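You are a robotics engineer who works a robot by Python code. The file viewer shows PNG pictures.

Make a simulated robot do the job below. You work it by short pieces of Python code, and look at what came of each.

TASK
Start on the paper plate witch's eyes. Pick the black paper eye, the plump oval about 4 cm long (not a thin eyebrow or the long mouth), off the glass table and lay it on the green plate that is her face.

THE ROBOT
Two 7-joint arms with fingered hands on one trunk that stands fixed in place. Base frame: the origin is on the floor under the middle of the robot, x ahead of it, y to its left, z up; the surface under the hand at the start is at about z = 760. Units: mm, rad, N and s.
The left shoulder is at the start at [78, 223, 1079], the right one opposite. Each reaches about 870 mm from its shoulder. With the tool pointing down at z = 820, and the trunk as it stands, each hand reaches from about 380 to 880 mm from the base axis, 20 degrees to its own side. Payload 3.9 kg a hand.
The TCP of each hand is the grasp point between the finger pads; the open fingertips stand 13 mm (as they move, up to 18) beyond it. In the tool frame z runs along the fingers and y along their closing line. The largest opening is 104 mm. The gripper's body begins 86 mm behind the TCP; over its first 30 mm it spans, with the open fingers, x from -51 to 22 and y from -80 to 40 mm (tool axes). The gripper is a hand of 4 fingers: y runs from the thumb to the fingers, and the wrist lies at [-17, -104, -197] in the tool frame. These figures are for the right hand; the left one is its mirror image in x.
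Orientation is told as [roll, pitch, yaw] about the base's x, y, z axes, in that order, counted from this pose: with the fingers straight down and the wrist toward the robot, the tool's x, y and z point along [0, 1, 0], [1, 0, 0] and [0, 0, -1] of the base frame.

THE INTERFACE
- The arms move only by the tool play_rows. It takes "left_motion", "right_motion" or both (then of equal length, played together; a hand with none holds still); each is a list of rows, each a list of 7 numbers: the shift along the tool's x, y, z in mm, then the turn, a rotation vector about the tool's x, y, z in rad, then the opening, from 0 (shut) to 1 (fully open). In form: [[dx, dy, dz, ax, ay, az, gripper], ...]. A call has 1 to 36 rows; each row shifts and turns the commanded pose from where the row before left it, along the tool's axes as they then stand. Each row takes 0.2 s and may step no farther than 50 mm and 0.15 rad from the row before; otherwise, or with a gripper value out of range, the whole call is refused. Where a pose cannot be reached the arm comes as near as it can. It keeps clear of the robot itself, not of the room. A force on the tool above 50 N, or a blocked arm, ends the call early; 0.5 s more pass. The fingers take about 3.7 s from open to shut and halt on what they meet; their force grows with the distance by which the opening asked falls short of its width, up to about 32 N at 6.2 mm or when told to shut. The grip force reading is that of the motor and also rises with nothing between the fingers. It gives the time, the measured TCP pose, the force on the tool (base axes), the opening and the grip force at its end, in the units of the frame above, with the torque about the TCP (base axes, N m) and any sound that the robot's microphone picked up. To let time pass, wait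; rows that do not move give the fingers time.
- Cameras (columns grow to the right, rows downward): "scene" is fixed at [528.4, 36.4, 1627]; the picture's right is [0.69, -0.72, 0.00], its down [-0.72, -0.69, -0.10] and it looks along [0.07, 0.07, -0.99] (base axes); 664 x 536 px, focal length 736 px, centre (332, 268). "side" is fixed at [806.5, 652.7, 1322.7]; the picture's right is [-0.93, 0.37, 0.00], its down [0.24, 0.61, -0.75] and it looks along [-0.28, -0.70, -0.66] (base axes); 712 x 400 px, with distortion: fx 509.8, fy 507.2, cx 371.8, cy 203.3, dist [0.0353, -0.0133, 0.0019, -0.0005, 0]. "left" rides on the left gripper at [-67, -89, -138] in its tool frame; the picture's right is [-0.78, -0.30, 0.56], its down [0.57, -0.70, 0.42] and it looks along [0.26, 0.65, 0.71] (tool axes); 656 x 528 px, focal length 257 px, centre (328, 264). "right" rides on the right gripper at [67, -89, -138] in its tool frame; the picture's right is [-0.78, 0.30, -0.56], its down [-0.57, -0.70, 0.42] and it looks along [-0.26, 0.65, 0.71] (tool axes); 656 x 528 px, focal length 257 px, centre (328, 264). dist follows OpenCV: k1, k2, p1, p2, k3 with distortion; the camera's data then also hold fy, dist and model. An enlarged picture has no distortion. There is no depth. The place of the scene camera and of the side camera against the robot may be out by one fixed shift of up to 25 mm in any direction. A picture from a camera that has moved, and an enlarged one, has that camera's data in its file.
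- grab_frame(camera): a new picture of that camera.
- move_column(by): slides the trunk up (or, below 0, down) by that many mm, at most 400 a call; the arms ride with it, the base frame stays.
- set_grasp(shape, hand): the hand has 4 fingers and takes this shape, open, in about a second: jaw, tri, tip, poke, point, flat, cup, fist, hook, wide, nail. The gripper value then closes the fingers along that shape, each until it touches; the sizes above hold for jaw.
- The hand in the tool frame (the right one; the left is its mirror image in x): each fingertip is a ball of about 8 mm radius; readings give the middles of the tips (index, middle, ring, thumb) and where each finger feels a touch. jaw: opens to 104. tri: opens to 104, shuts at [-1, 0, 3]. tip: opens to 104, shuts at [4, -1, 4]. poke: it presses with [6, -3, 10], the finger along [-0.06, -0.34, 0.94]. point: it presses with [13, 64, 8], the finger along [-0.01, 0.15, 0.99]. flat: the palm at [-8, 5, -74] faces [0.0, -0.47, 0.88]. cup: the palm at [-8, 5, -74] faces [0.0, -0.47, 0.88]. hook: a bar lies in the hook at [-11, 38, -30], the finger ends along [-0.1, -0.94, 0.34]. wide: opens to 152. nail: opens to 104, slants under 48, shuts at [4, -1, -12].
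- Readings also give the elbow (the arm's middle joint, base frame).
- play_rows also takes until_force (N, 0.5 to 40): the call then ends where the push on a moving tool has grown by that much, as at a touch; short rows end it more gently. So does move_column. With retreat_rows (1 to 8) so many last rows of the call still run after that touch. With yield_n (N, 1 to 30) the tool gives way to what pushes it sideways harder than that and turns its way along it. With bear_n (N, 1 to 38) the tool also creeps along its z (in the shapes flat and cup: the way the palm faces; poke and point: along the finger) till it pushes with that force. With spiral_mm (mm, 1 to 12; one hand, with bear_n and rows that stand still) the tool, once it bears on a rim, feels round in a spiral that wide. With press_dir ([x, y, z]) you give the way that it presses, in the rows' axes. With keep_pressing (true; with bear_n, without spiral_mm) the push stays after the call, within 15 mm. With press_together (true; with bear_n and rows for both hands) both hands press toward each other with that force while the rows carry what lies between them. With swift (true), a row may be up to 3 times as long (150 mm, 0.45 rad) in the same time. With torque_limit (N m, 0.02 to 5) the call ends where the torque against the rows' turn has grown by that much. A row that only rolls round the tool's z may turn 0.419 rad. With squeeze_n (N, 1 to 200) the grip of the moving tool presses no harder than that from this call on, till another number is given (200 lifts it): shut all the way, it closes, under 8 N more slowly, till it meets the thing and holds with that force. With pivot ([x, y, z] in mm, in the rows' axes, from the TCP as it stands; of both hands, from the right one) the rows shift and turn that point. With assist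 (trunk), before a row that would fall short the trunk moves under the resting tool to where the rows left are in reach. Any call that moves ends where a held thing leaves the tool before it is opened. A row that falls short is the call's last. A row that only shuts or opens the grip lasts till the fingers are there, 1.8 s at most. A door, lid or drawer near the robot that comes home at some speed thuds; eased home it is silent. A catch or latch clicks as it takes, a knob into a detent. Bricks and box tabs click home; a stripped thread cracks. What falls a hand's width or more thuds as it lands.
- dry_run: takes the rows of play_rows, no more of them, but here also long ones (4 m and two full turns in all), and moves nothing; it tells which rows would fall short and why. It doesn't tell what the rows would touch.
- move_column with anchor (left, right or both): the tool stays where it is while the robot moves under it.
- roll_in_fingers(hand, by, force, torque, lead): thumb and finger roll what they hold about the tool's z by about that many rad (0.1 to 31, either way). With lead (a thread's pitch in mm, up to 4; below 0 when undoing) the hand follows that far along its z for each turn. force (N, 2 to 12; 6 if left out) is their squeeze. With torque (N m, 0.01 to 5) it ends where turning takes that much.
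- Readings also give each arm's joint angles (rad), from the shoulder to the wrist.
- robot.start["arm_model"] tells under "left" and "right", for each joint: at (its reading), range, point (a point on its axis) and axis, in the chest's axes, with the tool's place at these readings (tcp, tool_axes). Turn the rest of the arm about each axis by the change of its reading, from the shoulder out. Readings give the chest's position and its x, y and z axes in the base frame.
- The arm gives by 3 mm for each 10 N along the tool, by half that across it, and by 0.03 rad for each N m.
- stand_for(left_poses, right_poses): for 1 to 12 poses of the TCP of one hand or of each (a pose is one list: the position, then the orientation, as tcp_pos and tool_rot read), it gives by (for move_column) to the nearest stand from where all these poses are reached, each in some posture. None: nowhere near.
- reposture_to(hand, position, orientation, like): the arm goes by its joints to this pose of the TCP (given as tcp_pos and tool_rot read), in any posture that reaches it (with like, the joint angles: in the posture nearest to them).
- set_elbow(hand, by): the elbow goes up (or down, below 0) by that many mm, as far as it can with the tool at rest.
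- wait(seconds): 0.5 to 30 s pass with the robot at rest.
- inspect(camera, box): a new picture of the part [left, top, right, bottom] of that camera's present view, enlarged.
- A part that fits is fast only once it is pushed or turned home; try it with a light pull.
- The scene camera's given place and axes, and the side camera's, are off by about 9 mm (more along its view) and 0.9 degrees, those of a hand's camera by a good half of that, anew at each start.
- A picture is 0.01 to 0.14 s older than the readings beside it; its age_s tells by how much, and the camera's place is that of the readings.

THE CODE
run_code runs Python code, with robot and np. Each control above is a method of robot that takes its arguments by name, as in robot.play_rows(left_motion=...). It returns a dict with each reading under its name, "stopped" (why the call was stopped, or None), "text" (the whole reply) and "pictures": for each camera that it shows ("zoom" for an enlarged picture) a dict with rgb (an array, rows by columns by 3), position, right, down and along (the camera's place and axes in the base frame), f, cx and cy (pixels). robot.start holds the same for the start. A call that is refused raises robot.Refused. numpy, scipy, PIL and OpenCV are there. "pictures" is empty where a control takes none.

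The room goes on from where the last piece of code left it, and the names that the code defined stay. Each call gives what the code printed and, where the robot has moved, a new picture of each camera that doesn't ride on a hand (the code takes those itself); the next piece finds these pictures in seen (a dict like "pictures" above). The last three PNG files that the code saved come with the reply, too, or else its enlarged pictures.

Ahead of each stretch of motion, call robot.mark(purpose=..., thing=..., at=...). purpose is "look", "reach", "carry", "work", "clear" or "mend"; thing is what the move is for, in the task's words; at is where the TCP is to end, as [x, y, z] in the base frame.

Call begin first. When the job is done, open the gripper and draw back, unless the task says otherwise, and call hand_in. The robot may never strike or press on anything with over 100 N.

Request:
begin()

```text
The code runs in /workdir/runs/start0.
time: 0.0
left_tcp_pos: [529.1, 296.2, 969.6]
left_tool_rot: [-0.001, -0.001, -0.001]
left_ft_force: [0.1, -0.1, -0.5]
left_torque: [-0.03, 0.0, 0.02]
left_gripper_width: 103.6
left_finger_force: 0.1
left_shape: jaw
left_fingertips: [[-12.1, 58.5, 3.8], [10.7, 60.4, 4.8], [35.2, 59.5, 0.2], [-0.3, -60.4, 0.9]]
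left_joint angles: [0.379, 1.052, -0.016, 2.265, 0.944, -1.681, 0.695]
left_elbow: [184.0, 468.4, 958.9]
right_tcp_pos: [555.1, -150.2, 944.7]
right_tool_rot: [0.001, 0.001, 0.0]
right_ft_force: [0.2, 0.6, -0.5]
right_torque: [0.0, 0.02, 0.03]
right_gripper_width: 103.6
right_finger_force: 0.1
right_shape: jaw
right_fingertips: [[12.2, 59.1, 3.0], [-11.2, 59.6, 4.0], [-34.5, 59.0, 0.3], [1.0, -59.7, 0.6]]
right_joint angles: [1.025, 1.19, -0.677, 1.93, -2.053, 1.452, -2.267]
right_elbow: [266.2, -446.3, 1073.6]
trunk travel left (down, up): [-530.0, 410.0]
chest position: [-1.2, -0.6, 1076.6]
chest axes: [[1.0, -0.0002, -0.0002], [0.0002, 1.0, 0.0], [0.0002, 0.0, 1.0]]
at 0 s; pictures: scene, side
```

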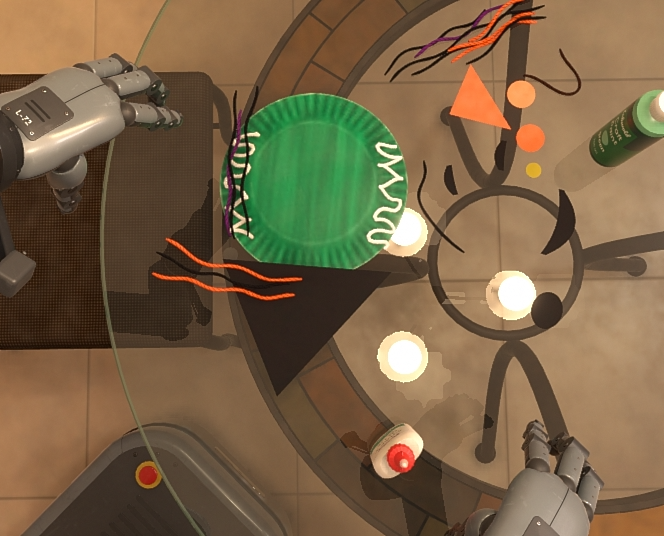

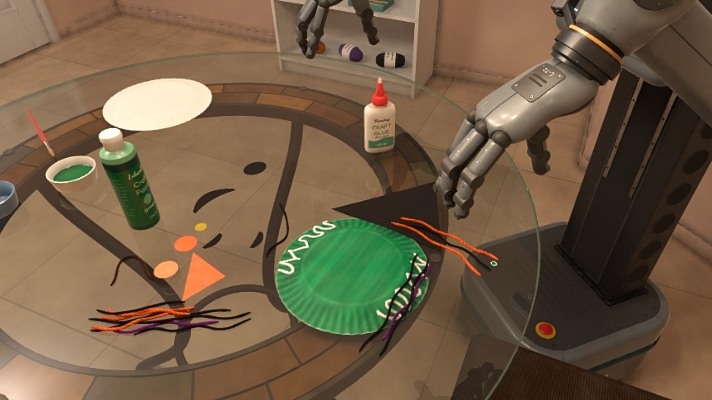

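```python
print(robot.start.keys())
for k,v in robot.start['pictures'].items():
    print(k,{a:b for a,b in v.items() if a!='rgb'})
r1=robot.inspect(camera='scene',box=[490,260,600,350])
r2=robot.inspect(camera='side',box=[200,135,310,205])
r3=robot.inspect(camera='scene',box=[200,70,440,310])
print(r1['text']);print(r2['text'])
print(robot.start['arm_model'])
```

```text
dict_keys(['stopped', 'text', 'time', 'left_tcp_pos', 'left_tool_rot', 'left_ft_force', 'left_torque', 'left_gripper_width', 'left_finger_force', 'left_shape', 'left_fingertips', 'left_joint angles', 'left_elbow', 'right_tcp_pos', 'right_tool_rot', 'right_ft_force', 'right_torque', 'right_gripper_width', 'right_finger_force', 'right_shape', 'right_fingertips', 'right_joint angles', 'right_elbow', 'trunk travel left (down, up)', 'chest position', 'chest axes', 'pictures', 'arm_model'])
scene {'position': array([ 528.4,   36.4, 1627. ]), 'right': array([ 0.6939, -0.7201,  0.    ]), 'down': array([-0.7165, -0.6904, -0.1004]), 'along': array([ 0.0723,  0.0697, -0.9949]), 'f': 736.3, 'cx': 332.0, 'cy': 268.0, 'age_s': 0.082}
right {'position': array([ 467.7,  -83.6, 1083.1]), 'right': array([ 0.2958, -0.776 ,  0.557 ]), 'down': array([-0.7011, -0.5724, -0.4252]), 'along': array([ 0.6489, -0.2647, -0.7134]), 'f': 256.6, 'cx': 328.0, 'cy': 264.0, 'age_s': 0.082}
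left {'position': array([ 439.7,  229.6, 1108.1]), 'right': array([-0.2956, -0.7756, -0.5577]), 'down': array([-0.7019,  0.5723, -0.424 ]), 'along': array([ 0.648 ,  0.2661, -0.7136]), 'f': 256.6, 'cx': 328.0, 'cy': 264.0, 'age_s': 0.068}
side {'position': array([ 806.5,  652.7, 1322.7]), 'right': array([-0.9295,  0.3689,  0.    ]), 'down': array([ 0.2424,  0.6108, -0.7538]), 'along': array([-0.278 , -0.7006, -0.6571]), 'f': 509.8, 'cx': 371.8, 'cy': 203.3, 'fy': 507.2, 'dist': array([ 0.0353, -0.0133,  0.0019, -0.0005,  0.    ]), 'model': 'radial', 'age_s': 0.09}
5.96 times; it has an f, cx and cy of its own
5.66 times; it has an f, cx and cy of its own
{'left': {'at': [0.37856, 1.05226, -0.01518, 2.26579, 0.94352, -1.6811, 0.69499], 'range': [[-1.15192, 2.96706], [-0.40143, 2.56563], [-2.56563, 2.56563], [0.03491, 2.51327], [-2.86234, 2.86234], [-2.00713, 2.00713], [-3.00197, 3.00197]], 'point': [[69.8, 153.5, 0.1], [77.4, 222.6, 1.5], [100.8, 296.6, -37.2], [183.2, 465.8, -117.4], [266.5, 413.7, -61.4], [424.0, 313.6, 89.2], [457.1, 313.6, 45.2]], 'axis': [[0.0, -0.9553, -0.2956], [0.9292, -0.1092, 0.3532], [-0.2699, -0.8533, 0.4462], [0.2385, -0.5082, -0.8276], [-0.5437, 0.6362, -0.5474], [-0.5115, -0.7683, -0.3849], [-0.6015, 0.0002, 0.7989]], 'slides': [False, False, False, False, False, False, False], 'tcp': [528.4, 296.7, -107.4], 'tool_axes': [[-0.0001, 1.0, -0.0003], [1.0, 0.0001, -0.0004], [-0.0004, -0.0003, -1.0]]}, 'right': {'at': [1.02521, 1.19084, -0.67771, 1.93086, -2.05181, 1.45264, -2.26666], 'range': [[-1.15192, 2.96706], [-0.40143, 2.56563], [-2.56563, 2.56563], [0.03491, 2.51327], [-2.86234, 2.86234], [-2.00713, 2.00713], [-3.00197, 3.00197]], 'point': [[69.8, -153.6, 0.1], [87.4, -220.2, 9.5], [134.0, -293.0, 2.4], [267.3, -448.0, -5.9], [354.0, -383.0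, 26.3], [450.4, -166.9, 64.9], [483.5, -166.9, 21.0]], 'axis': [[0.0, -0.9554, 0.2955], [-0.5188, -0.2526, -0.8167], [0.5375, -0.8393, -0.0819], [-0.1926, -0.2167, 0.9571], [0.579, 0.7624, 0.2891], [-0.6132, 0.6409, -0.4618], [0.6018, 0.0004, -0.7986]], 'slides': [False, False, False, False, False, False, False], 'tcp': [554.9, -150.0, -131.7], 'tool_axes': [[-0.0004, 1.0, 0.0002], [1.0, 0.0004, 0.0], [0.0, 0.0002, -1.0]]}}
at 0 s; pictures: 002_zoom.png, 003_zoom.png, 004_zoom.png
```

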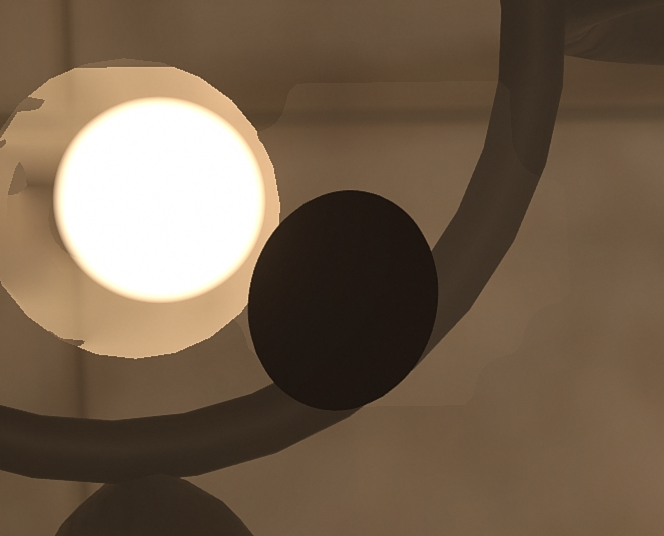

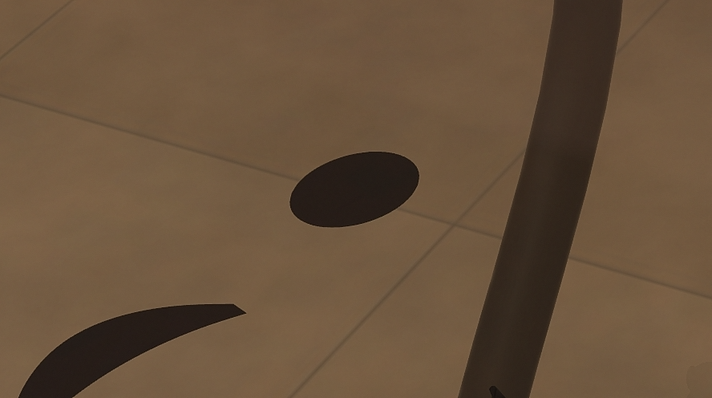

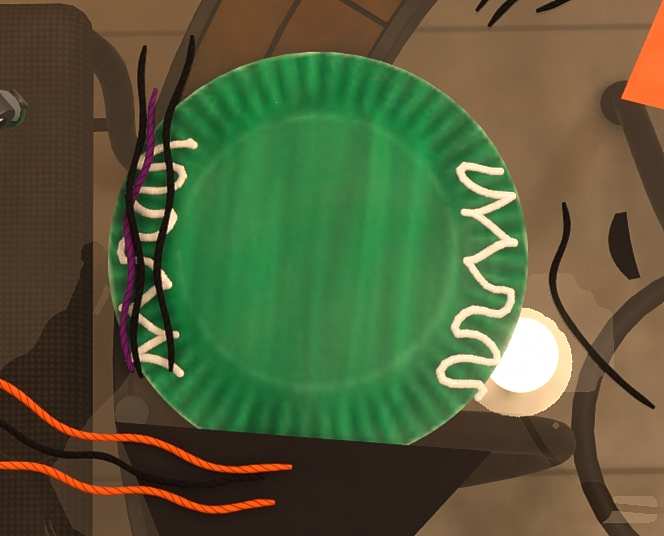

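```python
import cv2
from PIL import Image
from scipy.spatial.transform import Rotation as Rot
def ray(p,u,v):
    if 'dist' in p and p.get('dist') is not None:
        K=np.array([[p['f'],0,p['cx']],[0,p.get('fy',p['f']),p['cy']],[0,0,1]])
        x,y=cv2.undistortPoints(np.array([[[u,v]]],float),K,np.array(p['dist']))[0,0]
    else:
        x=(u-p['cx'])/p['f'];y=(v-p['cy'])/p.get('fy',p['f'])
    d=p['along']+x*p['right']+y*p['down']
    return np.array(p['position'],float),d/np.linalg.norm(d)
def onz(p,u,v,z):
    o,d=ray(p,u,v);return o+d*(z-o[2])/d[2]
def tri(rs):
    A=0;b=0
    for o,d in rs:
        M=np.eye(3)-np.outer(d,d);A=A+M;b=b+M@o
    X=np.linalg.solve(A,b)
    return X,[np.linalg.norm(np.cross(X-o,d)) for o,d in rs]
def proj(p,X):
    q=np.array(X,float)-p['position'];z=q@p['along']
    return np.array([p['cx']+p['f']*(q@p['right'])/z,p['cy']+p.get('fy',p['f'])*(q@p['down'])/z])
def blob(p,seed,thr):
    g=cv2.GaussianBlur(p['rgb'][:,:,0],(3,3),0)
    m=(g<thr).astype(np.uint8)
    m=cv2.morphologyEx(m,cv2.MORPH_OPEN,np.ones((3,3),np.uint8))
    n,l=cv2.connectedComponents(m)
    mm=(l==l[seed[1],seed[0]]).astype(np.uint8)
    c=max(cv2.findContours(mm,cv2.RETR_EXTERNAL,cv2.CHAIN_APPROX_NONE)[0],key=len)[:,0,:]
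    return c
def ell(p,c,z):
    P=np.array([onz(p,u,v,z)[:2] for u,v in c],np.float32)
    return cv2.fitEllipse(P)
z1=r1['pictures']['zoom'];z2=r2['pictures']['zoom']
c1=blob(z1,(343,300),50);c2=blob(z2,(354,190),70)
for z in (750,760,770):
    print(z,ell(z1,c1,z),ell(z2,c2,z))
e1=cv2.fitEllipse(c1);e2=cv2.fitEllipse(c2)
print(tri([ray(z1,*e1[0]),ray(z2,*e2[0])]))
pr=robot.grab_frame(camera='right')['pictures']['right']
Image.fromarray(pr['rgb']).save('r.png')
r4=robot.inspect(camera='side',box=[255,170,465,360])
Image.fromarray(r4['pictures']['zoom']['rgb']).save('s.png')
pl=robot.grab_frame(camera='left')['pictures']['left']
Image.fromarray(pl['rgb']).save('l.png')
```

```text
750 ((733.0252685546875, -121.53977966308594), (36.68688201904297, 44.52002716064453), 114.32244873046875) ((728.780517578125, -130.63729858398438), (36.47519302368164, 43.927589416503906), 114.14361572265625)
760 ((730.6920166015625, -119.7388687133789), (36.268558502197266, 44.012386322021484), 114.32245635986328) ((730.1376342773438, -116.9593276977539), (35.83829879760742, 43.160560607910156), 114.14360809326172)
770 ((728.3587646484375, -117.93795776367188), (35.85023498535156, 43.5047492980957), 114.3224868774414) ((731.4946899414062, -103.28135681152344), (35.20139694213867, 42.3935432434082), 114.1435775756836)
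(array([ 730.5534682 , -119.95235274,  757.89300296]), [np.float64(0.597518564608308), np.float64(0.5975185646086779)])
at 0 s; pictures: r.png, s.png, l.png
```

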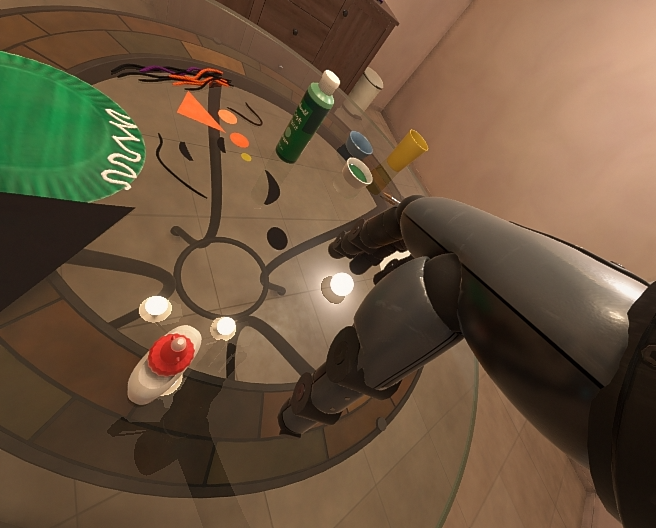

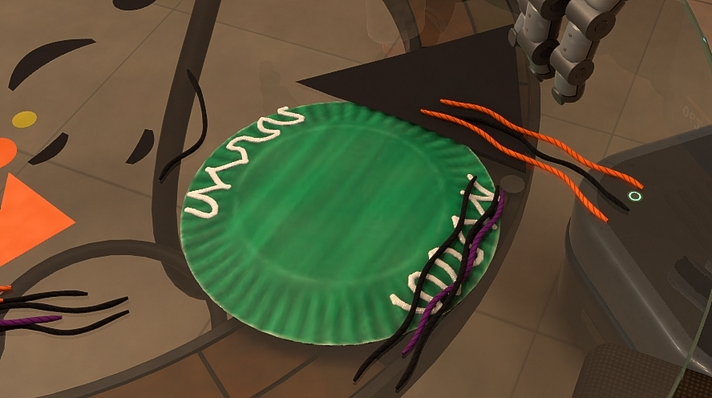

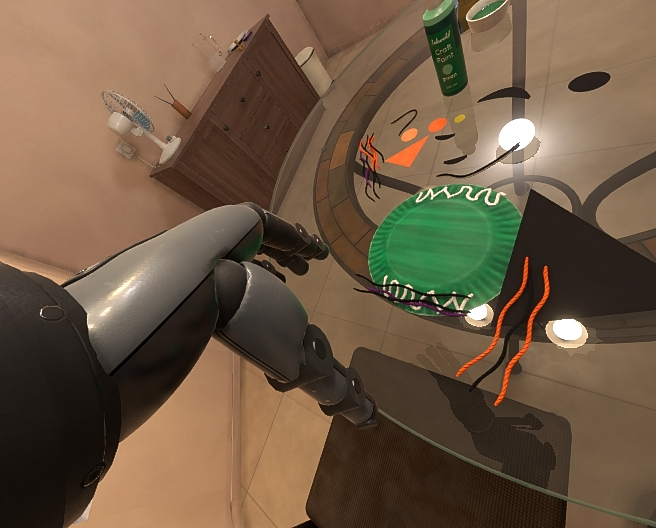

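```python
a=robot.inspect(camera='right',box=[222,194,332,282])['pictures']['zoom']
b=robot.inspect(camera='left',box=[535,38,645,126])['pictures']['zoom']
c=robot.inspect(camera='side',box=[235,157,275,180])['pictures']['zoom']
def br(im,g=0.5): return (255*(im/255.)**g).astype(np.uint8)
Image.fromarray(br(a['rgb'])).save('a.png');Image.fromarray(br(b['rgb'])).save('b.png');Image.fromarray(br(c['rgb'])).save('c.png')
ca=blob(a,(328,264),45);cb=blob(b,(328,264),70)
ea=cv2.fitEllipse(ca);eb=cv2.fitEllipse(cb)
for z in (750,760,770): print(z,ell(a,ca,z),ell(b,cb,z))
print(tri([ray(a,*ea[0]),ray(b,*eb[0])]))
print(tri([ray(a,*ea[0]),ray(b,*eb[0]),ray(z1,*e1[0]),ray(z2,*e2[0])]))
```

```text
750 ((749.5458374023438, -106.77051544189453), (36.35773468017578, 43.54513931274414), 116.20919036865234) ((749.4117431640625, -109.77044677734375), (36.21905517578125, 43.65061569213867), 115.76178741455078)
760 ((741.0845336914062, -106.07491302490234), (35.266239166259766, 42.23787307739258), 116.20915222167969) ((740.7630004882812, -100.29347229003906), (35.2076301574707, 42.43166732788086), 115.76177978515625)
770 ((732.6232299804688, -105.37931060791016), (34.17474365234375, 40.930599212646484), 116.20914459228516) ((732.1142578125, -90.81649780273438), (34.19620895385742, 41.21271896362305), 115.76179504394531)
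(array([ 745.25392425, -106.34768306,  754.08515094]), [np.float64(0.1529962815821703), np.float64(0.15299628158213877)])
(array([ 733.81009234, -108.25718185,  764.41644617]), [np.float64(3.515639756881339), np.float64(10.620813952579237), np.float64(11.47343443365051), np.float64(3.0803798621487104)])
at 0 s; pictures: a.png, b.png, c.png
```

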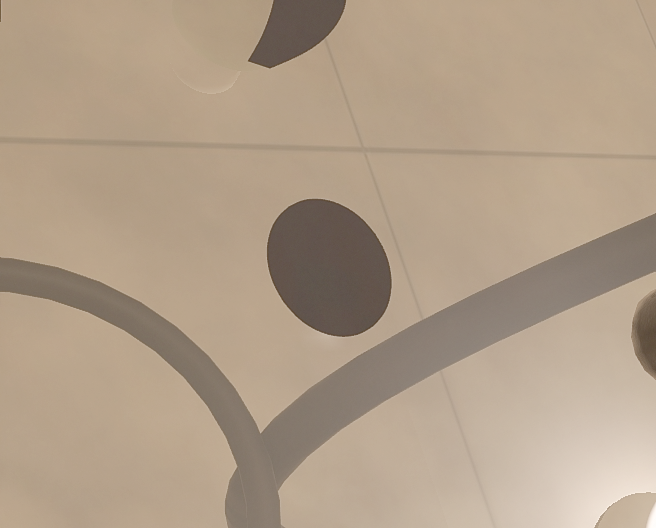

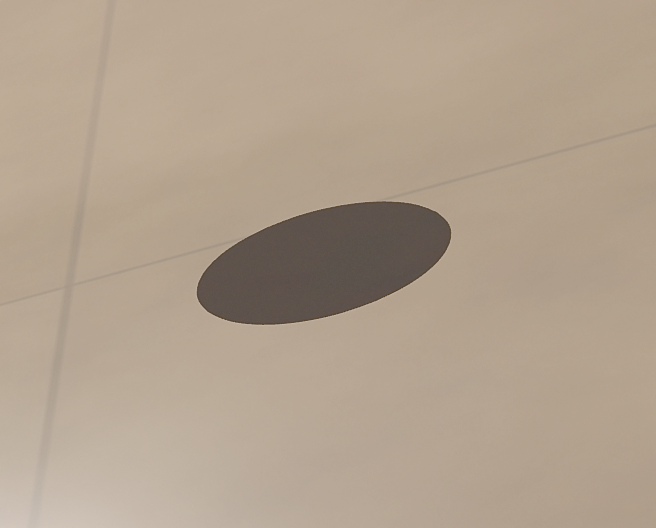

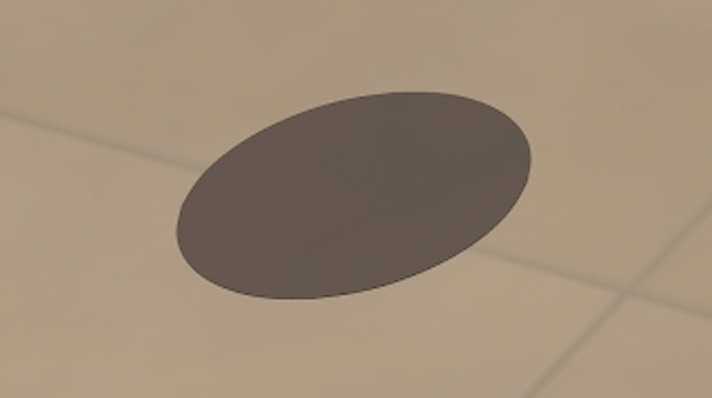

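```python
from scipy.optimize import least_squares
z3=r3['pictures']['zoom'];z4=r4['pictures']['zoom']
zl=robot.inspect(camera='left',box=[350,170,540,330])['pictures']['zoom']
Image.fromarray(zl['rgb']).save('a.png')
S=robot.start['pictures']
print('glue top',tri([ray(S['scene'],403,464),ray(S['side'],380,79)]))
print('paint top',tri([ray(S['scene'],664,103),ray(S['side'],110,133)]))
# rim and inner ring
def fitc(obs,x0):
    def f(x):
        return [np.linalg.norm(onz(p,u,v,x[2])[:2]-x[:2])-x[3] for p,pts in obs for u,v in pts]
    s=least_squares(f,x0);return s.x.round(1),np.abs(s.fun).max()
print('rim',fitc([(z3,[(318,52),(527,260),(108,260),(465,112),(200,89),(440,428),(185,420)]),(z4,[(181,232),(340,345),(300,102),(215,290),(270,330),(470,150),(210,150)])],[640,160,765,110]))
print('inner',fitc([(z3,[(320,115),(457,250),(183,250),(320,387),(222,155),(415,345)]),(z4,[(233,208),(340,284),(340,124),(445,200),(270,265)])],[640,160,765,70]))
print('glue ends',tri([ray(z3,500,171),ray(z4,188,210)]),tri([ray(z3,464,167),ray(z4,215,215)]))
f=robot.inspect(camera='side',box=[285,0,395,62])['pictures']['zoom']
Image.fromarray(br(f['rgb'],.7)).save('b.png')
f=robot.inspect(camera='side',box=[410,150,520,225])['pictures']['zoom']
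Image.fromarray(br(f['rgb'],.7)).save('c.png')
R0=np.array([[0,1,0],[1,0,0],[0,0,-1.]]).T
def RM(rpy): return Rot.from_euler('xyz',rpy).as_matrix()@R0
def mkrows(p0,Ra,poses):
    rows=[];p=np.array(p0,float);R=Ra
    for q,Rq,g in poses:
        rows.append([*map(float,R.T@(np.array(q)-p)),*map(float,Rot.from_matrix(R.T@Rq).as_rotvec()),float(g)])
        p=np.array(q,float);R=Rq
    return rows
st=robot.start
rows=mkrows(st['right_tcp_pos'],RM(st['right_tool_rot']),[([745,-108,800],RM([0,0,.44]),.2),([745,-108,768],RM([0,0,.44]),.2),([745,-108,830],RM([0,0,.44]),.2),([660,140,830],RM([0,0,.7]),.2),([660,140,780],RM([0,0,.7]),.2)])
print(robot.dry_run(right_motion=rows)['text'])
```

```text
glue top (array([493.30531027, -93.98165396, 904.45559086]), [np.float64(1.4638904432700237), np.float64(1.46389044326996)])
paint top (array([920.14378092, -35.56751996, 930.76363934]), [np.float64(0.873806749438399), np.float64(0.8738067494382422)])
rim (array([648. , 181.4, 764.3, 111.4]), np.float64(4.126564637773825))
inner (array([649.9, 182.1, 774.2,  72.7]), np.float64(1.0354089114632643))
glue ends (array([748.83174801, 144.01248246, 763.02563316]), [np.float64(0.38776473171670545), np.float64(0.38776473171688397)]) (array([734.48284349, 159.16226315, 768.03990423]), [np.float64(1.7476509400167237), np.float64(1.747650940016743)])
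right hand would fall short: row 1, 2, 3, 4, 5 (row 1: joint 7 at its end (1 is at the shoulder); short by 25.0 mm and 0.052 rad; another posture of the arm reaches the last pose; with assist the robot looks for a place from which the rows are in reach)
right fingertips at the last pose, as now bent (base frame): [[697.0, 187.0, 777.0], [713.0, 170.0, 776.0], [728.0, 151.0, 781.0], [614.0, 101.0, 779.0]]
at 0 s; pictures: scene, side, a.png, b.png, c.png
```

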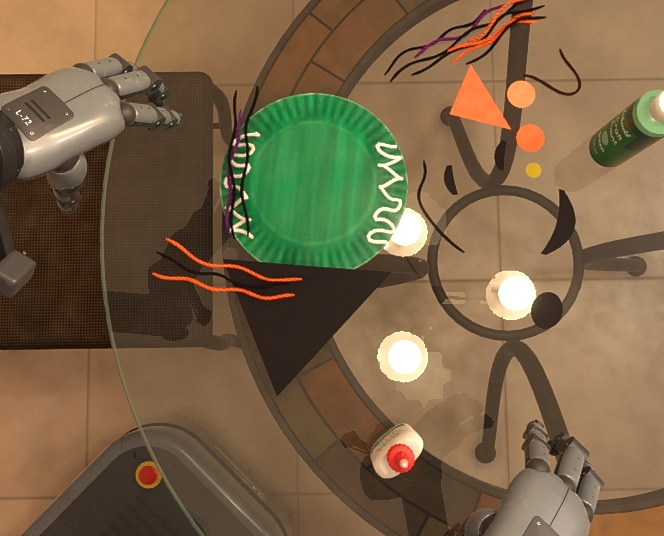

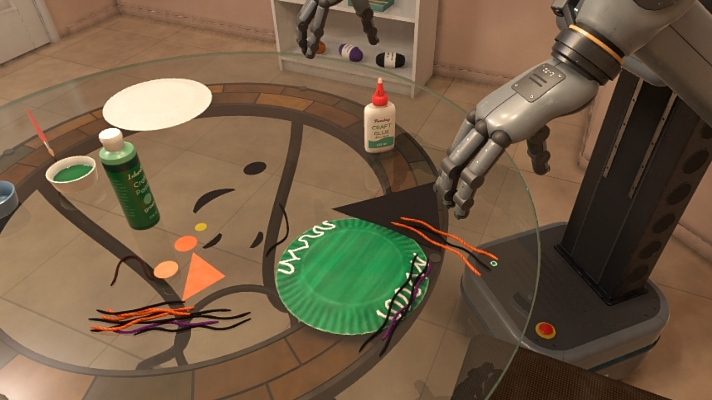

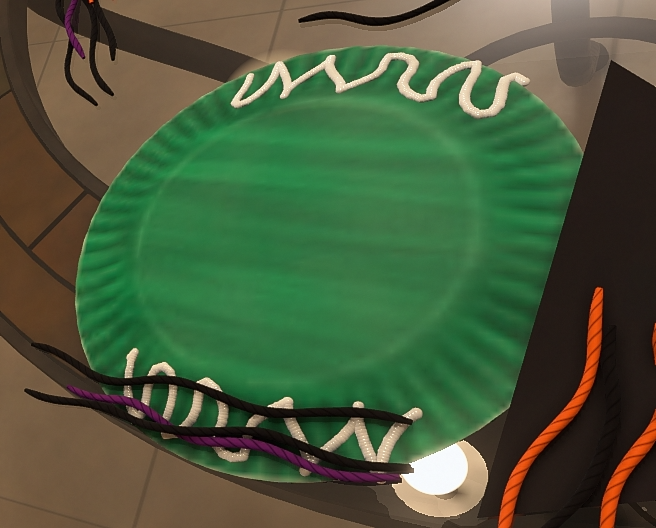

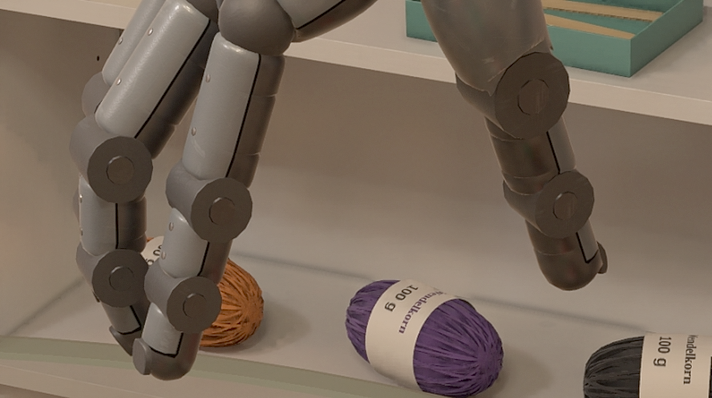

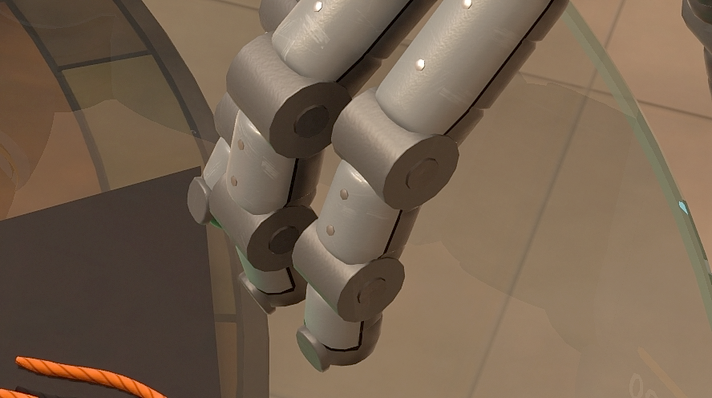

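```python
AM=st['arm_model']
def fk(h,q,chest=np.array(st['chest position'])):
    m=AM[h];R=np.eye(3);t=np.zeros(3);pts=[]
    for i in range(7):
        p=np.array(m['point'][i]);ax=np.array(m['axis'][i]);ax=ax/np.linalg.norm(ax)
        pts.append(R@p+t+chest)
        Ri=Rot.from_rotvec(ax*(q[i]-m['at'][i])).as_matrix()
        t=R@(p-Ri@p)+t;R=R@Ri
    return R@np.array(m['tcp'])+t+chest,R@np.array(m['tool_axes']).T,np.array(pts)
def ik(h,P,Rt,q0,dz=0,w=0.3):
    rg=np.array(AM[h]['range']);ch=np.array(st['chest position'])+[0,0,dz]
    def f(q):
        p,R,_=fk(h,q,ch)
        return np.r_[p-P,300*Rot.from_matrix(Rt.T@R).as_rotvec(),w*(q-q0)]
    s=least_squares(f,np.clip(q0,rg[:,0]+.01,rg[:,1]-.01),bounds=(rg[:,0],rg[:,1]))
    return s.x,np.linalg.norm(s.fun[:6]),fk(h,s.x,ch)[2]
np.set_printoptions(precision=2,suppress=True,linewidth=160)
for h in('right','left'):
  for dz in (0,-80,-150,80):
    q=np.array(st[h+'_joint angles'])
    for P,y in (([745,-108,768],.44),([660,160,785],.6)):
        q,e,pts=ik(h,np.array(P),RM([0,0,y]),q,dz)
        print(h,dz,P,q,round(e,1),'elbow',pts[3].round(),'wrist',pts[5].round())
for y in (0,.2,.44,-1.13):
    rows=mkrows(st['right_tcp_pos'],RM(st['right_tool_rot']),[([745,-108,800],RM([0,0,y]),.2),([745,-108,768],RM([0,0,y]),.2),([745,-108,830],RM([0,0,y]),.2),([660,160,830],RM([0,0,max(y,0)]),.2),([660,160,785],RM([0,0,max(y,0)]),.2)])
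    print(y,robot.dry_run(right_motion=rows)['text'])
print(robot.stand_for(right_poses=[[745,-108,768,0,0,.44],[660,160,785,0,0,.6]])['text'])
rng=np.random.default_rng(0);rg=np.array(AM['right']['range'])
for i in range(25):
    q,e,pts=ik('right',np.array([745,-108,768]),RM([0,0,.44]),rng.uniform(rg[:,0],rg[:,1]),0,.01)
    if e<1: print(q,pts[3].round())
```

```text
right 0 [745, -108, 768] [ 1.35  0.73 -1.51  0.95 -1.57  0.62 -3.  ] 24.5 elbow [ 357. -327. 1064.] wrist [ 635. -154.  964.]
right 0 [660, 160, 785] [ 1.51  0.22 -1.53  0.74 -1.62  0.72 -2.85] 0.0 elbow [ 374. -171. 1065.] wrist [583.  87. 982.]
right -80 [745, -108, 768] [ 1.42  0.81 -1.42  1.02 -1.57  0.77 -3.  ] 22.4 elbow [ 353. -339. 1014.] wrist [ 637. -155.  963.]
right -80 [660, 160, 785] [ 1.61  0.3  -1.44  0.82 -1.61  0.85 -2.83] 0.0 elbow [ 378. -184. 1022.] wrist [583.  87. 982.]
right -150 [745, -108, 768] [ 1.49  0.85 -1.34  1.04 -1.57  0.89 -3.  ] 24.1 elbow [ 350. -343.  969.] wrist [ 636. -155.  961.]
right -150 [660, 160, 785] [ 1.69  0.33 -1.36  0.83 -1.59  0.96 -2.86] 0.0 elbow [ 376. -185.  981.] wrist [583.  87. 982.]
right 80 [745, -108, 768] [ 1.27  0.63 -1.59  0.83 -1.57  0.48 -3.  ] 31.7 elbow [ 358. -307. 1108.] wrist [ 627. -150.  966.]
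right 80 [660, 160, 785] [ 1.39  0.08 -1.58  0.53 -1.57  0.59 -2.96] 0.0 elbow [ 360. -145. 1098.] wrist [583.  87. 982.]
left 0 [745, -108, 768] [ 1.58 -0.21 -2.08  0.36  1.55 -1.01  1.54] 22.6 elbow [ 329.   64. 1037.] wrist [ 621. -121.  966.]
left 0 [660, 160, 785] [ 1.44 -0.05 -2.57  0.03  2.25 -1.19  1.12] 113.2 elbow [ 349.  125. 1003.] wrist [697.  77. 976.]
left -80 [745, -108, 768] [ 1.7  -0.17 -1.94  0.36  1.56 -1.13  1.44] 13.0 elbow [334.  61. 994.] wrist [ 630. -128.  964.]
left -80 [660, 160, 785] [ 1.59 -0.01 -2.57  0.03  2.34 -1.33  1.02] 120.6 elbow [360. 124. 968.] wrist [708.  78. 991.]
left -150 [745, -108, 768] [ 1.81 -0.13 -1.84  0.36  1.56 -1.23  1.37] 11.2 elbow [334.  60. 956.] wrist [ 632. -129.  963.]
left -150 [660, 160, 785] [ 1.72  0.04 -2.57  0.03  2.4  -1.44  0.95] 119.4 elbow [365. 124. 937.] wrist [ 707.   81. 1004.]
left 80 [745, -108, 768] [ 1.46 -0.24 -2.24  0.36  1.55 -0.89  1.65] 40.3 elbow [ 322.   70. 1082.] wrist [ 606. -109.  971.]
left 80 [660, 160, 785] [ 1.28 -0.08 -2.57  0.03  2.12 -1.03  1.23] 96.2 elbow [ 332.  129. 1040.] wrist [673.  81. 964.]
0 every row is in reach
right fingertips at the last pose, as now bent (base frame): [[719.0, 172.0, 782.0], [720.0, 149.0, 782.0], [719.0, 125.0, 786.0], [600.0, 160.0, 784.0]]
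0.2 every row is in reach
right fingertips at the last pose, as now bent (base frame): [[715.0, 184.0, 782.0], [721.0, 161.0, 782.0], [725.0, 138.0, 786.0], [601.0, 148.0, 784.0]]
0.44 right hand would fall short: row 1, 2, 3, 4 (row 1: joint 7 at its end (1 is at the shoulder); short by 25.0 mm and 0.052 rad; another posture of the arm reaches the last pose; with assist the robot looks for a place from which the rows are in reach)
right fingertips at the last pose, as now bent (base frame): [[708.0, 196.0, 782.0], [719.0, 176.0, 781.0], [728.0, 154.0, 786.0], [606.0, 135.0, 784.0]]
-1.13 right hand would fall short: row 2 (row 2: joint 5 at its end (1 is at the shoulder); short by 21.0 mm and 0.0 rad; another posture of the arm reaches the last pose; with assist the robot looks for a place from which the rows are in reach)
right fingertips at the last pose, as now bent (base frame): [[719.0, 172.0, 782.0], [720.0, 149.0, 782.0], [719.0, 125.0, 786.0], [600.0, 160.0, 784.0]]
by: -100.0
[ 1.76  0.55 -2.57  1.03  0.2   0.26  2.33] [ 373. -260. 1143.]
[ 1.81 -0.16  2.57  0.78 -1.55 -0.71 -0.91] [ 353.  -95. 1103.]
[ 1.72 -0.26  2.24  0.79 -1.28 -0.82 -0.89] [ 346.  -82. 1078.]
[ 1.37  0.68 -1.6   0.8  -1.26  0.61  3.  ] [ 362. -312. 1061.]
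[ 0.87  0.17  0.12  0.9  -2.76  1.15  2.71] [ 322. -237.  918.]
[ 0.86  0.05 -0.06  1.04  0.28 -1.2  -0.16] [ 315. -198.  908.]
[ 1.11  0.65 -1.13  1.19  1.07 -0.83  0.38] [ 344. -324. 1001.]
[ 0.92  0.37 -0.27  0.84 -2.41  1.05  2.86] [ 332. -278.  943.]
[ 1.26  0.71 -1.4   1.21  1.22 -0.7   0.47] [ 353. -328. 1040.]
[ 0.92  0.44 -0.67  1.14  0.77 -1.04  0.18] [ 329. -289.  941.]
[ 0.85  0.16 -0.23  1.07  0.42 -1.18 -0.07] [ 317. -225.  910.]
[ 1.74  0.56 -2.53  1.01  0.09  0.28  2.41] [ 373. -265. 1140.]
[ 1.23 -0.39  1.43  1.11  2.59  1.13  2.1 ] [317. -88. 968.]
[ 1.47 -0.38  1.6   0.84 -0.84 -1.   -0.78] [ 332.  -75. 1023.]
[ 0.85  0.22 -0.33  1.08  0.51 -1.15 -0.01] [ 319. -241.  913.]
at 0 s; pictures: scene, side
```

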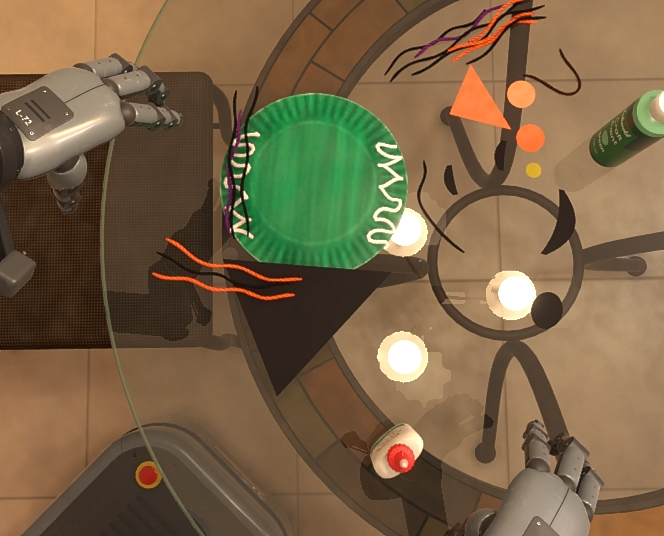

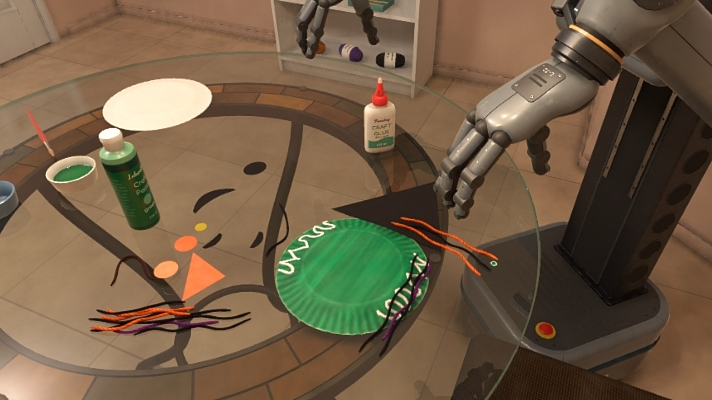

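```python
from scipy.spatial.transform import Slerp
def cur(r): return np.array(r['right_tcp_pos'],float),RM(r['right_tool_rot'])
def path(r,P,rpy,g0,g1,n,via=None):
    p0,Ra=cur(r);Rb=RM(rpy);sl=Slerp([0,1],Rot.from_matrix([Ra,Rb]));P=np.array(P,float);out=[]
    C=[p0]+[np.array(v,float) for v in (via or [])]+[P]
    for i in range(1,n+1):
        t=i/n;s=t*t*(3-2*t)
        D=C
        while len(D)>1: D=[(1-s)*D[j]+s*D[j+1] for j in range(len(D)-1)]
        out.append((D[0],sl(s).as_matrix(),g0+(g1-g0)*t))
    return mkrows(p0,Ra,out)
def show(r):
    print('\n'.join(l for l in r['text'].split('\n') if not l.startswith('left_') and not l.startswith('chest')))
robot.mark(purpose='reach',thing='black paper eye',at=[744,-110,795])
r=robot.set_grasp(shape='tip',hand='right');show(r)
r=robot.play_rows(right_motion=path(r,[744,-110,795],[0,0,.2],1,.2,15,via=[[700,-120,930]]));show(r)
h1=robot.grab_frame(camera='right')['pictures']['right']
Image.fromarray(br(h1['rgb'],.7)).save('a.png')
u,v=proj(h1,[744,-106,772])
h1z=robot.inspect(camera='right',box=[int(u-60),int(v-48),int(u+60),int(v+48)])['pictures']['zoom']
Image.fromarray(br(h1z['rgb'],.6)).save('b.png')
```

```text
time: 0.9
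right_tcp_pos: [555.0, -150.1, 944.7]
right_tool_rot: [0.001, 0.001, 0.0]
right_ft_force: [0.1, 0.1, -0.3]
right_torque: [0.0, 0.02, -0.02]
right_gripper_width: 98.1
right_finger_force: 0.1
right_shape: tip
right_fingertips: [[11.9, 58.5, 2.9], [-10.7, -3.6, -41.1], [-30.6, -6.9, -50.5], [1.0, -59.7, 0.6]]
right_joint angles: [1.025, 1.19, -0.677, 1.93, -2.053, 1.452, -2.267]
right_elbow: [266.2, -446.3, 1073.6]
trunk travel left (down, up): [-530.0, 410.0]
time: 4.4
right_tcp_pos: [744.7, -109.8, 795.3]
right_tool_rot: [-0.001, 0.002, 0.195]
right_ft_force: [1.1, 0.0, 0.2]
right_torque: [0.04, 0.01, -0.02]
right_gripper_width: 21.6
right_finger_force: 0.1
right_shape: tip
right_fingertips: [[8.5, 16.3, 3.7], [-10.7, -3.9, -46.2], [-30.3, -6.9, -53.8], [-0.1, -20.5, 2.8]]
right_joint angles: [1.112, 0.623, -0.846, 0.944, -2.15, 0.974, -2.859]
right_elbow: [347.4, -315.5, 1004.1]
right joints allow a turn about the tool's z of: [1.222, 0.0]
trunk travel left (down, up): [-530.0, 410.0]
at 4 s; pictures: scene, side, a.png, b.png
```

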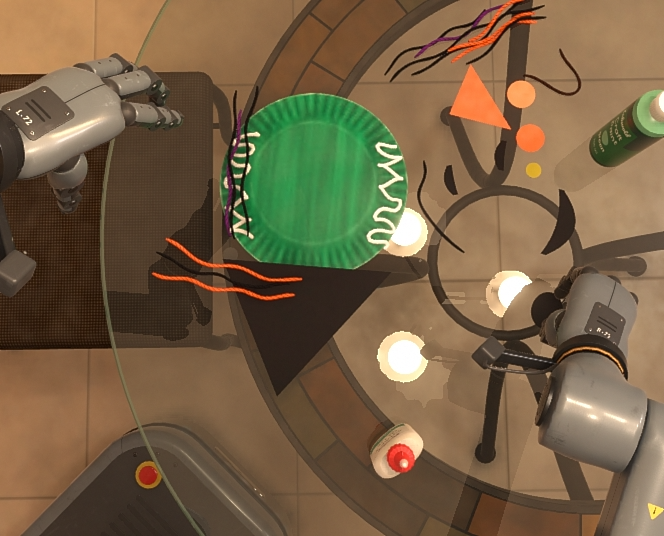

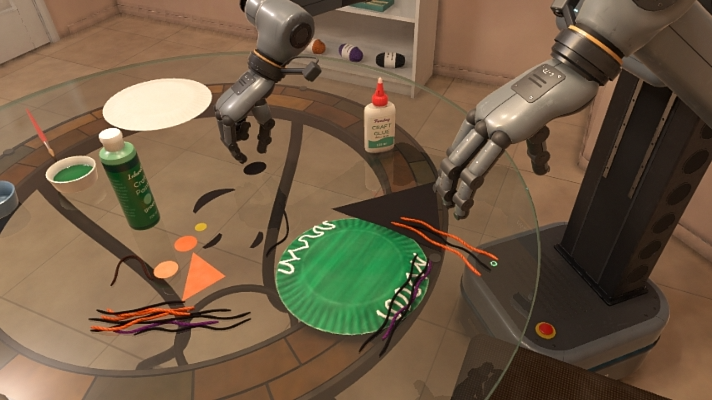

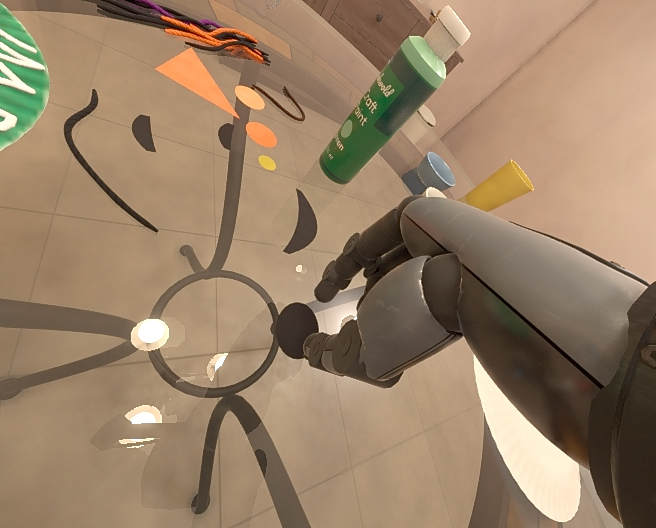

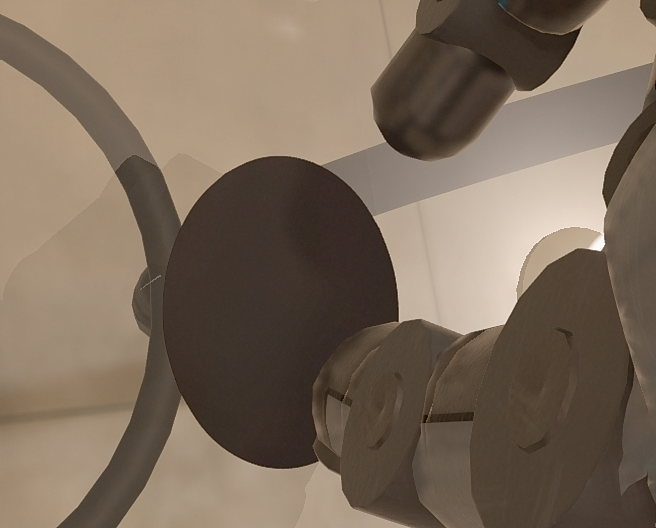

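```python
def tips(r):
    p,R=cur(r);T=np.array(r['right_fingertips']);return p+R@T[0],p+R@T[3]
ti,tt=tips(r);print(ti,tt,(ti+tt)/2,np.degrees(np.arctan2(*(ti-tt)[[1,0]])))
print(proj(h1z,ti),proj(h1z,tt),h1z['f']*8/np.linalg.norm(ti-h1z['position']))
pts=[(278,156),(321,166),(374,217),(394,275),(398,315),(280,468),(310,463),(225,449),(181,394),(163,303),(180,228),(222,176)]
for z in (754,757,760,763): print(z,ell(h1z,pts,z))
sz=robot.inspect(camera='side',box=[200,120,310,182])['pictures']['zoom']
im=br(sz['rgb'],.6).copy()
Image.fromarray(im).save('a.png')
print(proj(sz,ti),proj(sz,tt))
im=br(h1z['rgb'],.6).copy()
for t in (ti,tt):
    cv2.circle(im,tuple(int(x) for x in proj(h1z,t)),int(h1z['f']*8/((t-h1z['position'])@h1z['along'])),(0,255,0),1)
Image.fromarray(im).save('b.png')
# points seen from the two hand camera places
for n,A,B in (('yellow',(246,157),(266.5,163)),('orange',(239,140),(261,134)),('mouth',(264,204),(282,250)),('yarn',(206,197),(157,230))):
    print(n,tri([ray(pr,*A),ray(h1,*B)]))
```

```text
[759.04 -98.31 791.56] [ 724.6  -113.87  792.54] [ 741.82 -106.09  792.05] 24.325702468497106
[419.31 104.07] [383.46 386.6 ] 60.177106434034314
754 ((745.234619140625, -108.74028778076172), (38.09414291381836, 45.65395736694336), 114.29605865478516)
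757 ((743.5797119140625, -107.95311737060547), (37.46205139160156, 44.896419525146484), 114.29619598388672)
760 ((741.9248046875, -107.16594696044922), (36.82997131347656, 44.13888931274414), 114.29619598388672)
763 ((740.2698974609375, -106.37877655029297), (36.19784927368164, 43.381378173828125), 114.29627227783203)
[245.72 278.54] [358.46 217.49]
yellow (array([849.22,  16.31, 762.16]), [np.float64(0.629244375886689), np.float64(0.6292443758866404)])
orange (array([871.2 ,  44.07, 764.81]), [np.float64(1.068789371527636), np.float64(1.0687893715278867)])
mouth (array([797.37, -55.13, 747.03]), [np.float64(0.5239248044993348), np.float64(0.5239248044993058)])
yarn (array([725.02,  10.78, 760.24]), [np.float64(0.07943828085363418), np.float64(0.07943828085362335)])
at 4 s; pictures: a.png, b.png
```

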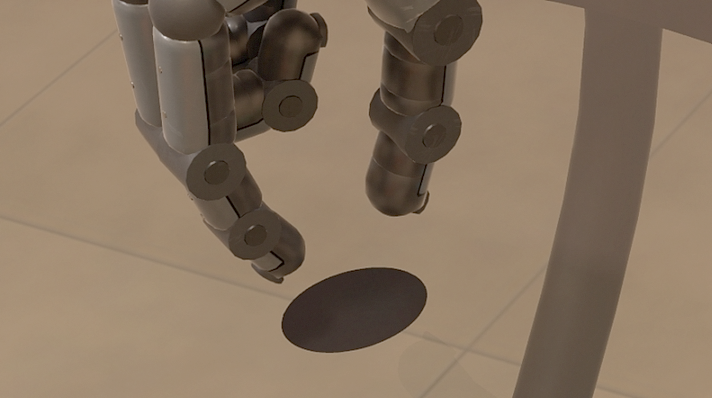

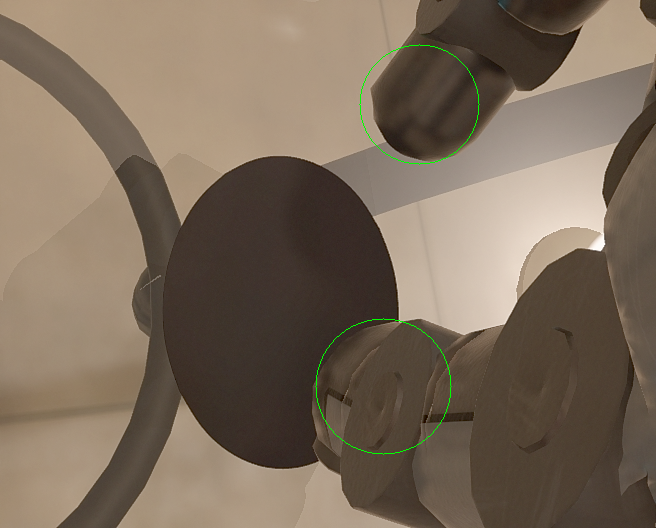

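```python
uc=proj(h1z,[741.92,-107.17,760])
X,e=tri([ray(h1z,uc[0]-7,uc[1]+2),ray(sz,354.5-32.5,310+28.5)]);print(X,e)
s2=robot.inspect(camera='side',box=[226,138,280,178])['pictures']['zoom']
Image.fromarray(br(s2['rgb'],.6)).save('a.png')
pl=robot.grab_frame(camera='left')['pictures']['left']
u,v=proj(pl,[742,-106,785])
l2=robot.inspect(camera='left',box=[int(u-45),int(v-36),int(u+45),int(v+36)])['pictures']['zoom']
Image.fromarray(br(l2['rgb'],.6)).save('b.png')
```

```text
[ 741.32 -106.69  759.74] [np.float64(0.22286640528809398), np.float64(0.22286640528790982)]
at 4 s; pictures: a.png, b.png
```

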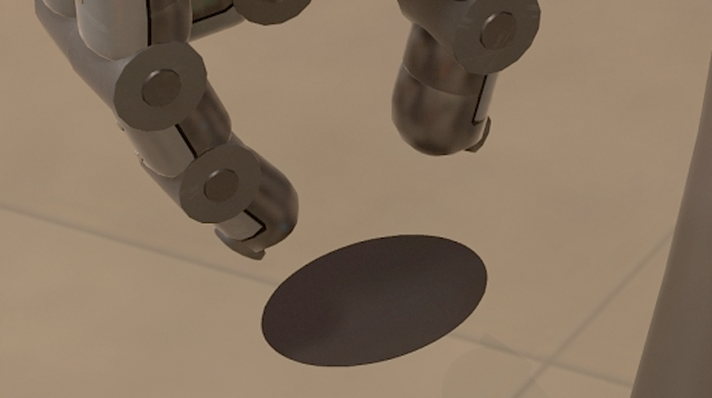

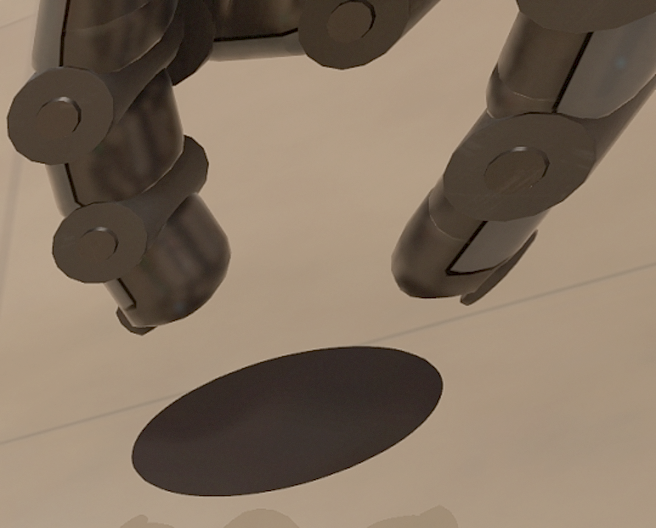

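```python
rpy=[0.008,-0.025,0.195]
T=np.array(r['right_fingertips']);mid=(T[0]+T[3])/2
Pc=np.array([741.0,-106.8,768])-RM(rpy)@mid;print(Pc)
robot.mark(purpose='reach',thing='black paper eye',at=[float(x) for x in Pc])
rows=path(r,Pc+[0,0,4],rpy,.2,.2,6)+[[0,0,.6,0,0,0,.2]]*13
r=robot.play_rows(right_motion=rows,until_force=2.5);show(r)
def look(c=None,s=1):
    c=np.array(c if c is not None else (tips(r)[0]+tips(r)[1])/2)
    out={}
    for cam,n,w,hh,off in (('right','a',55,44,[0,0,0]),('left','b',45,36,[0,0,0]),('side','c',32,18,[-11,-13,-2])):
        p=robot.grab_frame(camera=cam)['pictures'][cam]
        u,v=proj(p,c+off);w*=s;hh*=s
        H,W=p['rgb'].shape[:2]
        z=robot.inspect(camera=cam,box=[max(0,int(u-w)),max(0,int(v-hh)),min(W,int(u+w)),min(H,int(v+hh))])['pictures']['zoom']
        Image.fromarray(br(z['rgb'],.6)).save(n+'.png');out[cam]=z
    return out
print(tips(r));L=look()
```

```text
[ 743.8  -110.55  771.27]
time: 7.2
right_tcp_pos: [745.1, -110.4, 773.0]
right_tool_rot: [0.007, -0.026, 0.202]
right_ft_force: [0.3, -0.1, 0.6]
right_torque: [-0.02, -0.05, 0.03]
right_gripper_width: 21.7
right_finger_force: 0.1
right_shape: tip
right_fingertips: [[8.2, 16.9, 4.6], [-10.7, -3.9, -46.2], [-30.3, -6.9, -53.8], [-0.4, -19.2, 2.8]]
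right_touch: [-, -, -, [4.2, -22.1, 12.7]]
right_joint angles: [1.07, 0.623, -0.857, 0.951, -2.161, 0.904, -2.855]
right_elbow: [345.1, -324.4, 991.0]
right joints allow a turn about the tool's z of: [1.222, 0.0]
trunk travel left (down, up): [-529.0, 411.0]
stopped in row 12 (right hand): the force on the tool changed by as much as was asked; the commanded pose now lies on the row's line, as far along as the tool got
(array([760.11, -98.92, 768.9 ]), array([ 726.44, -114.61,  769.7 ]))
at 7 s; pictures: scene, side, a.png, b.png, c.png
```

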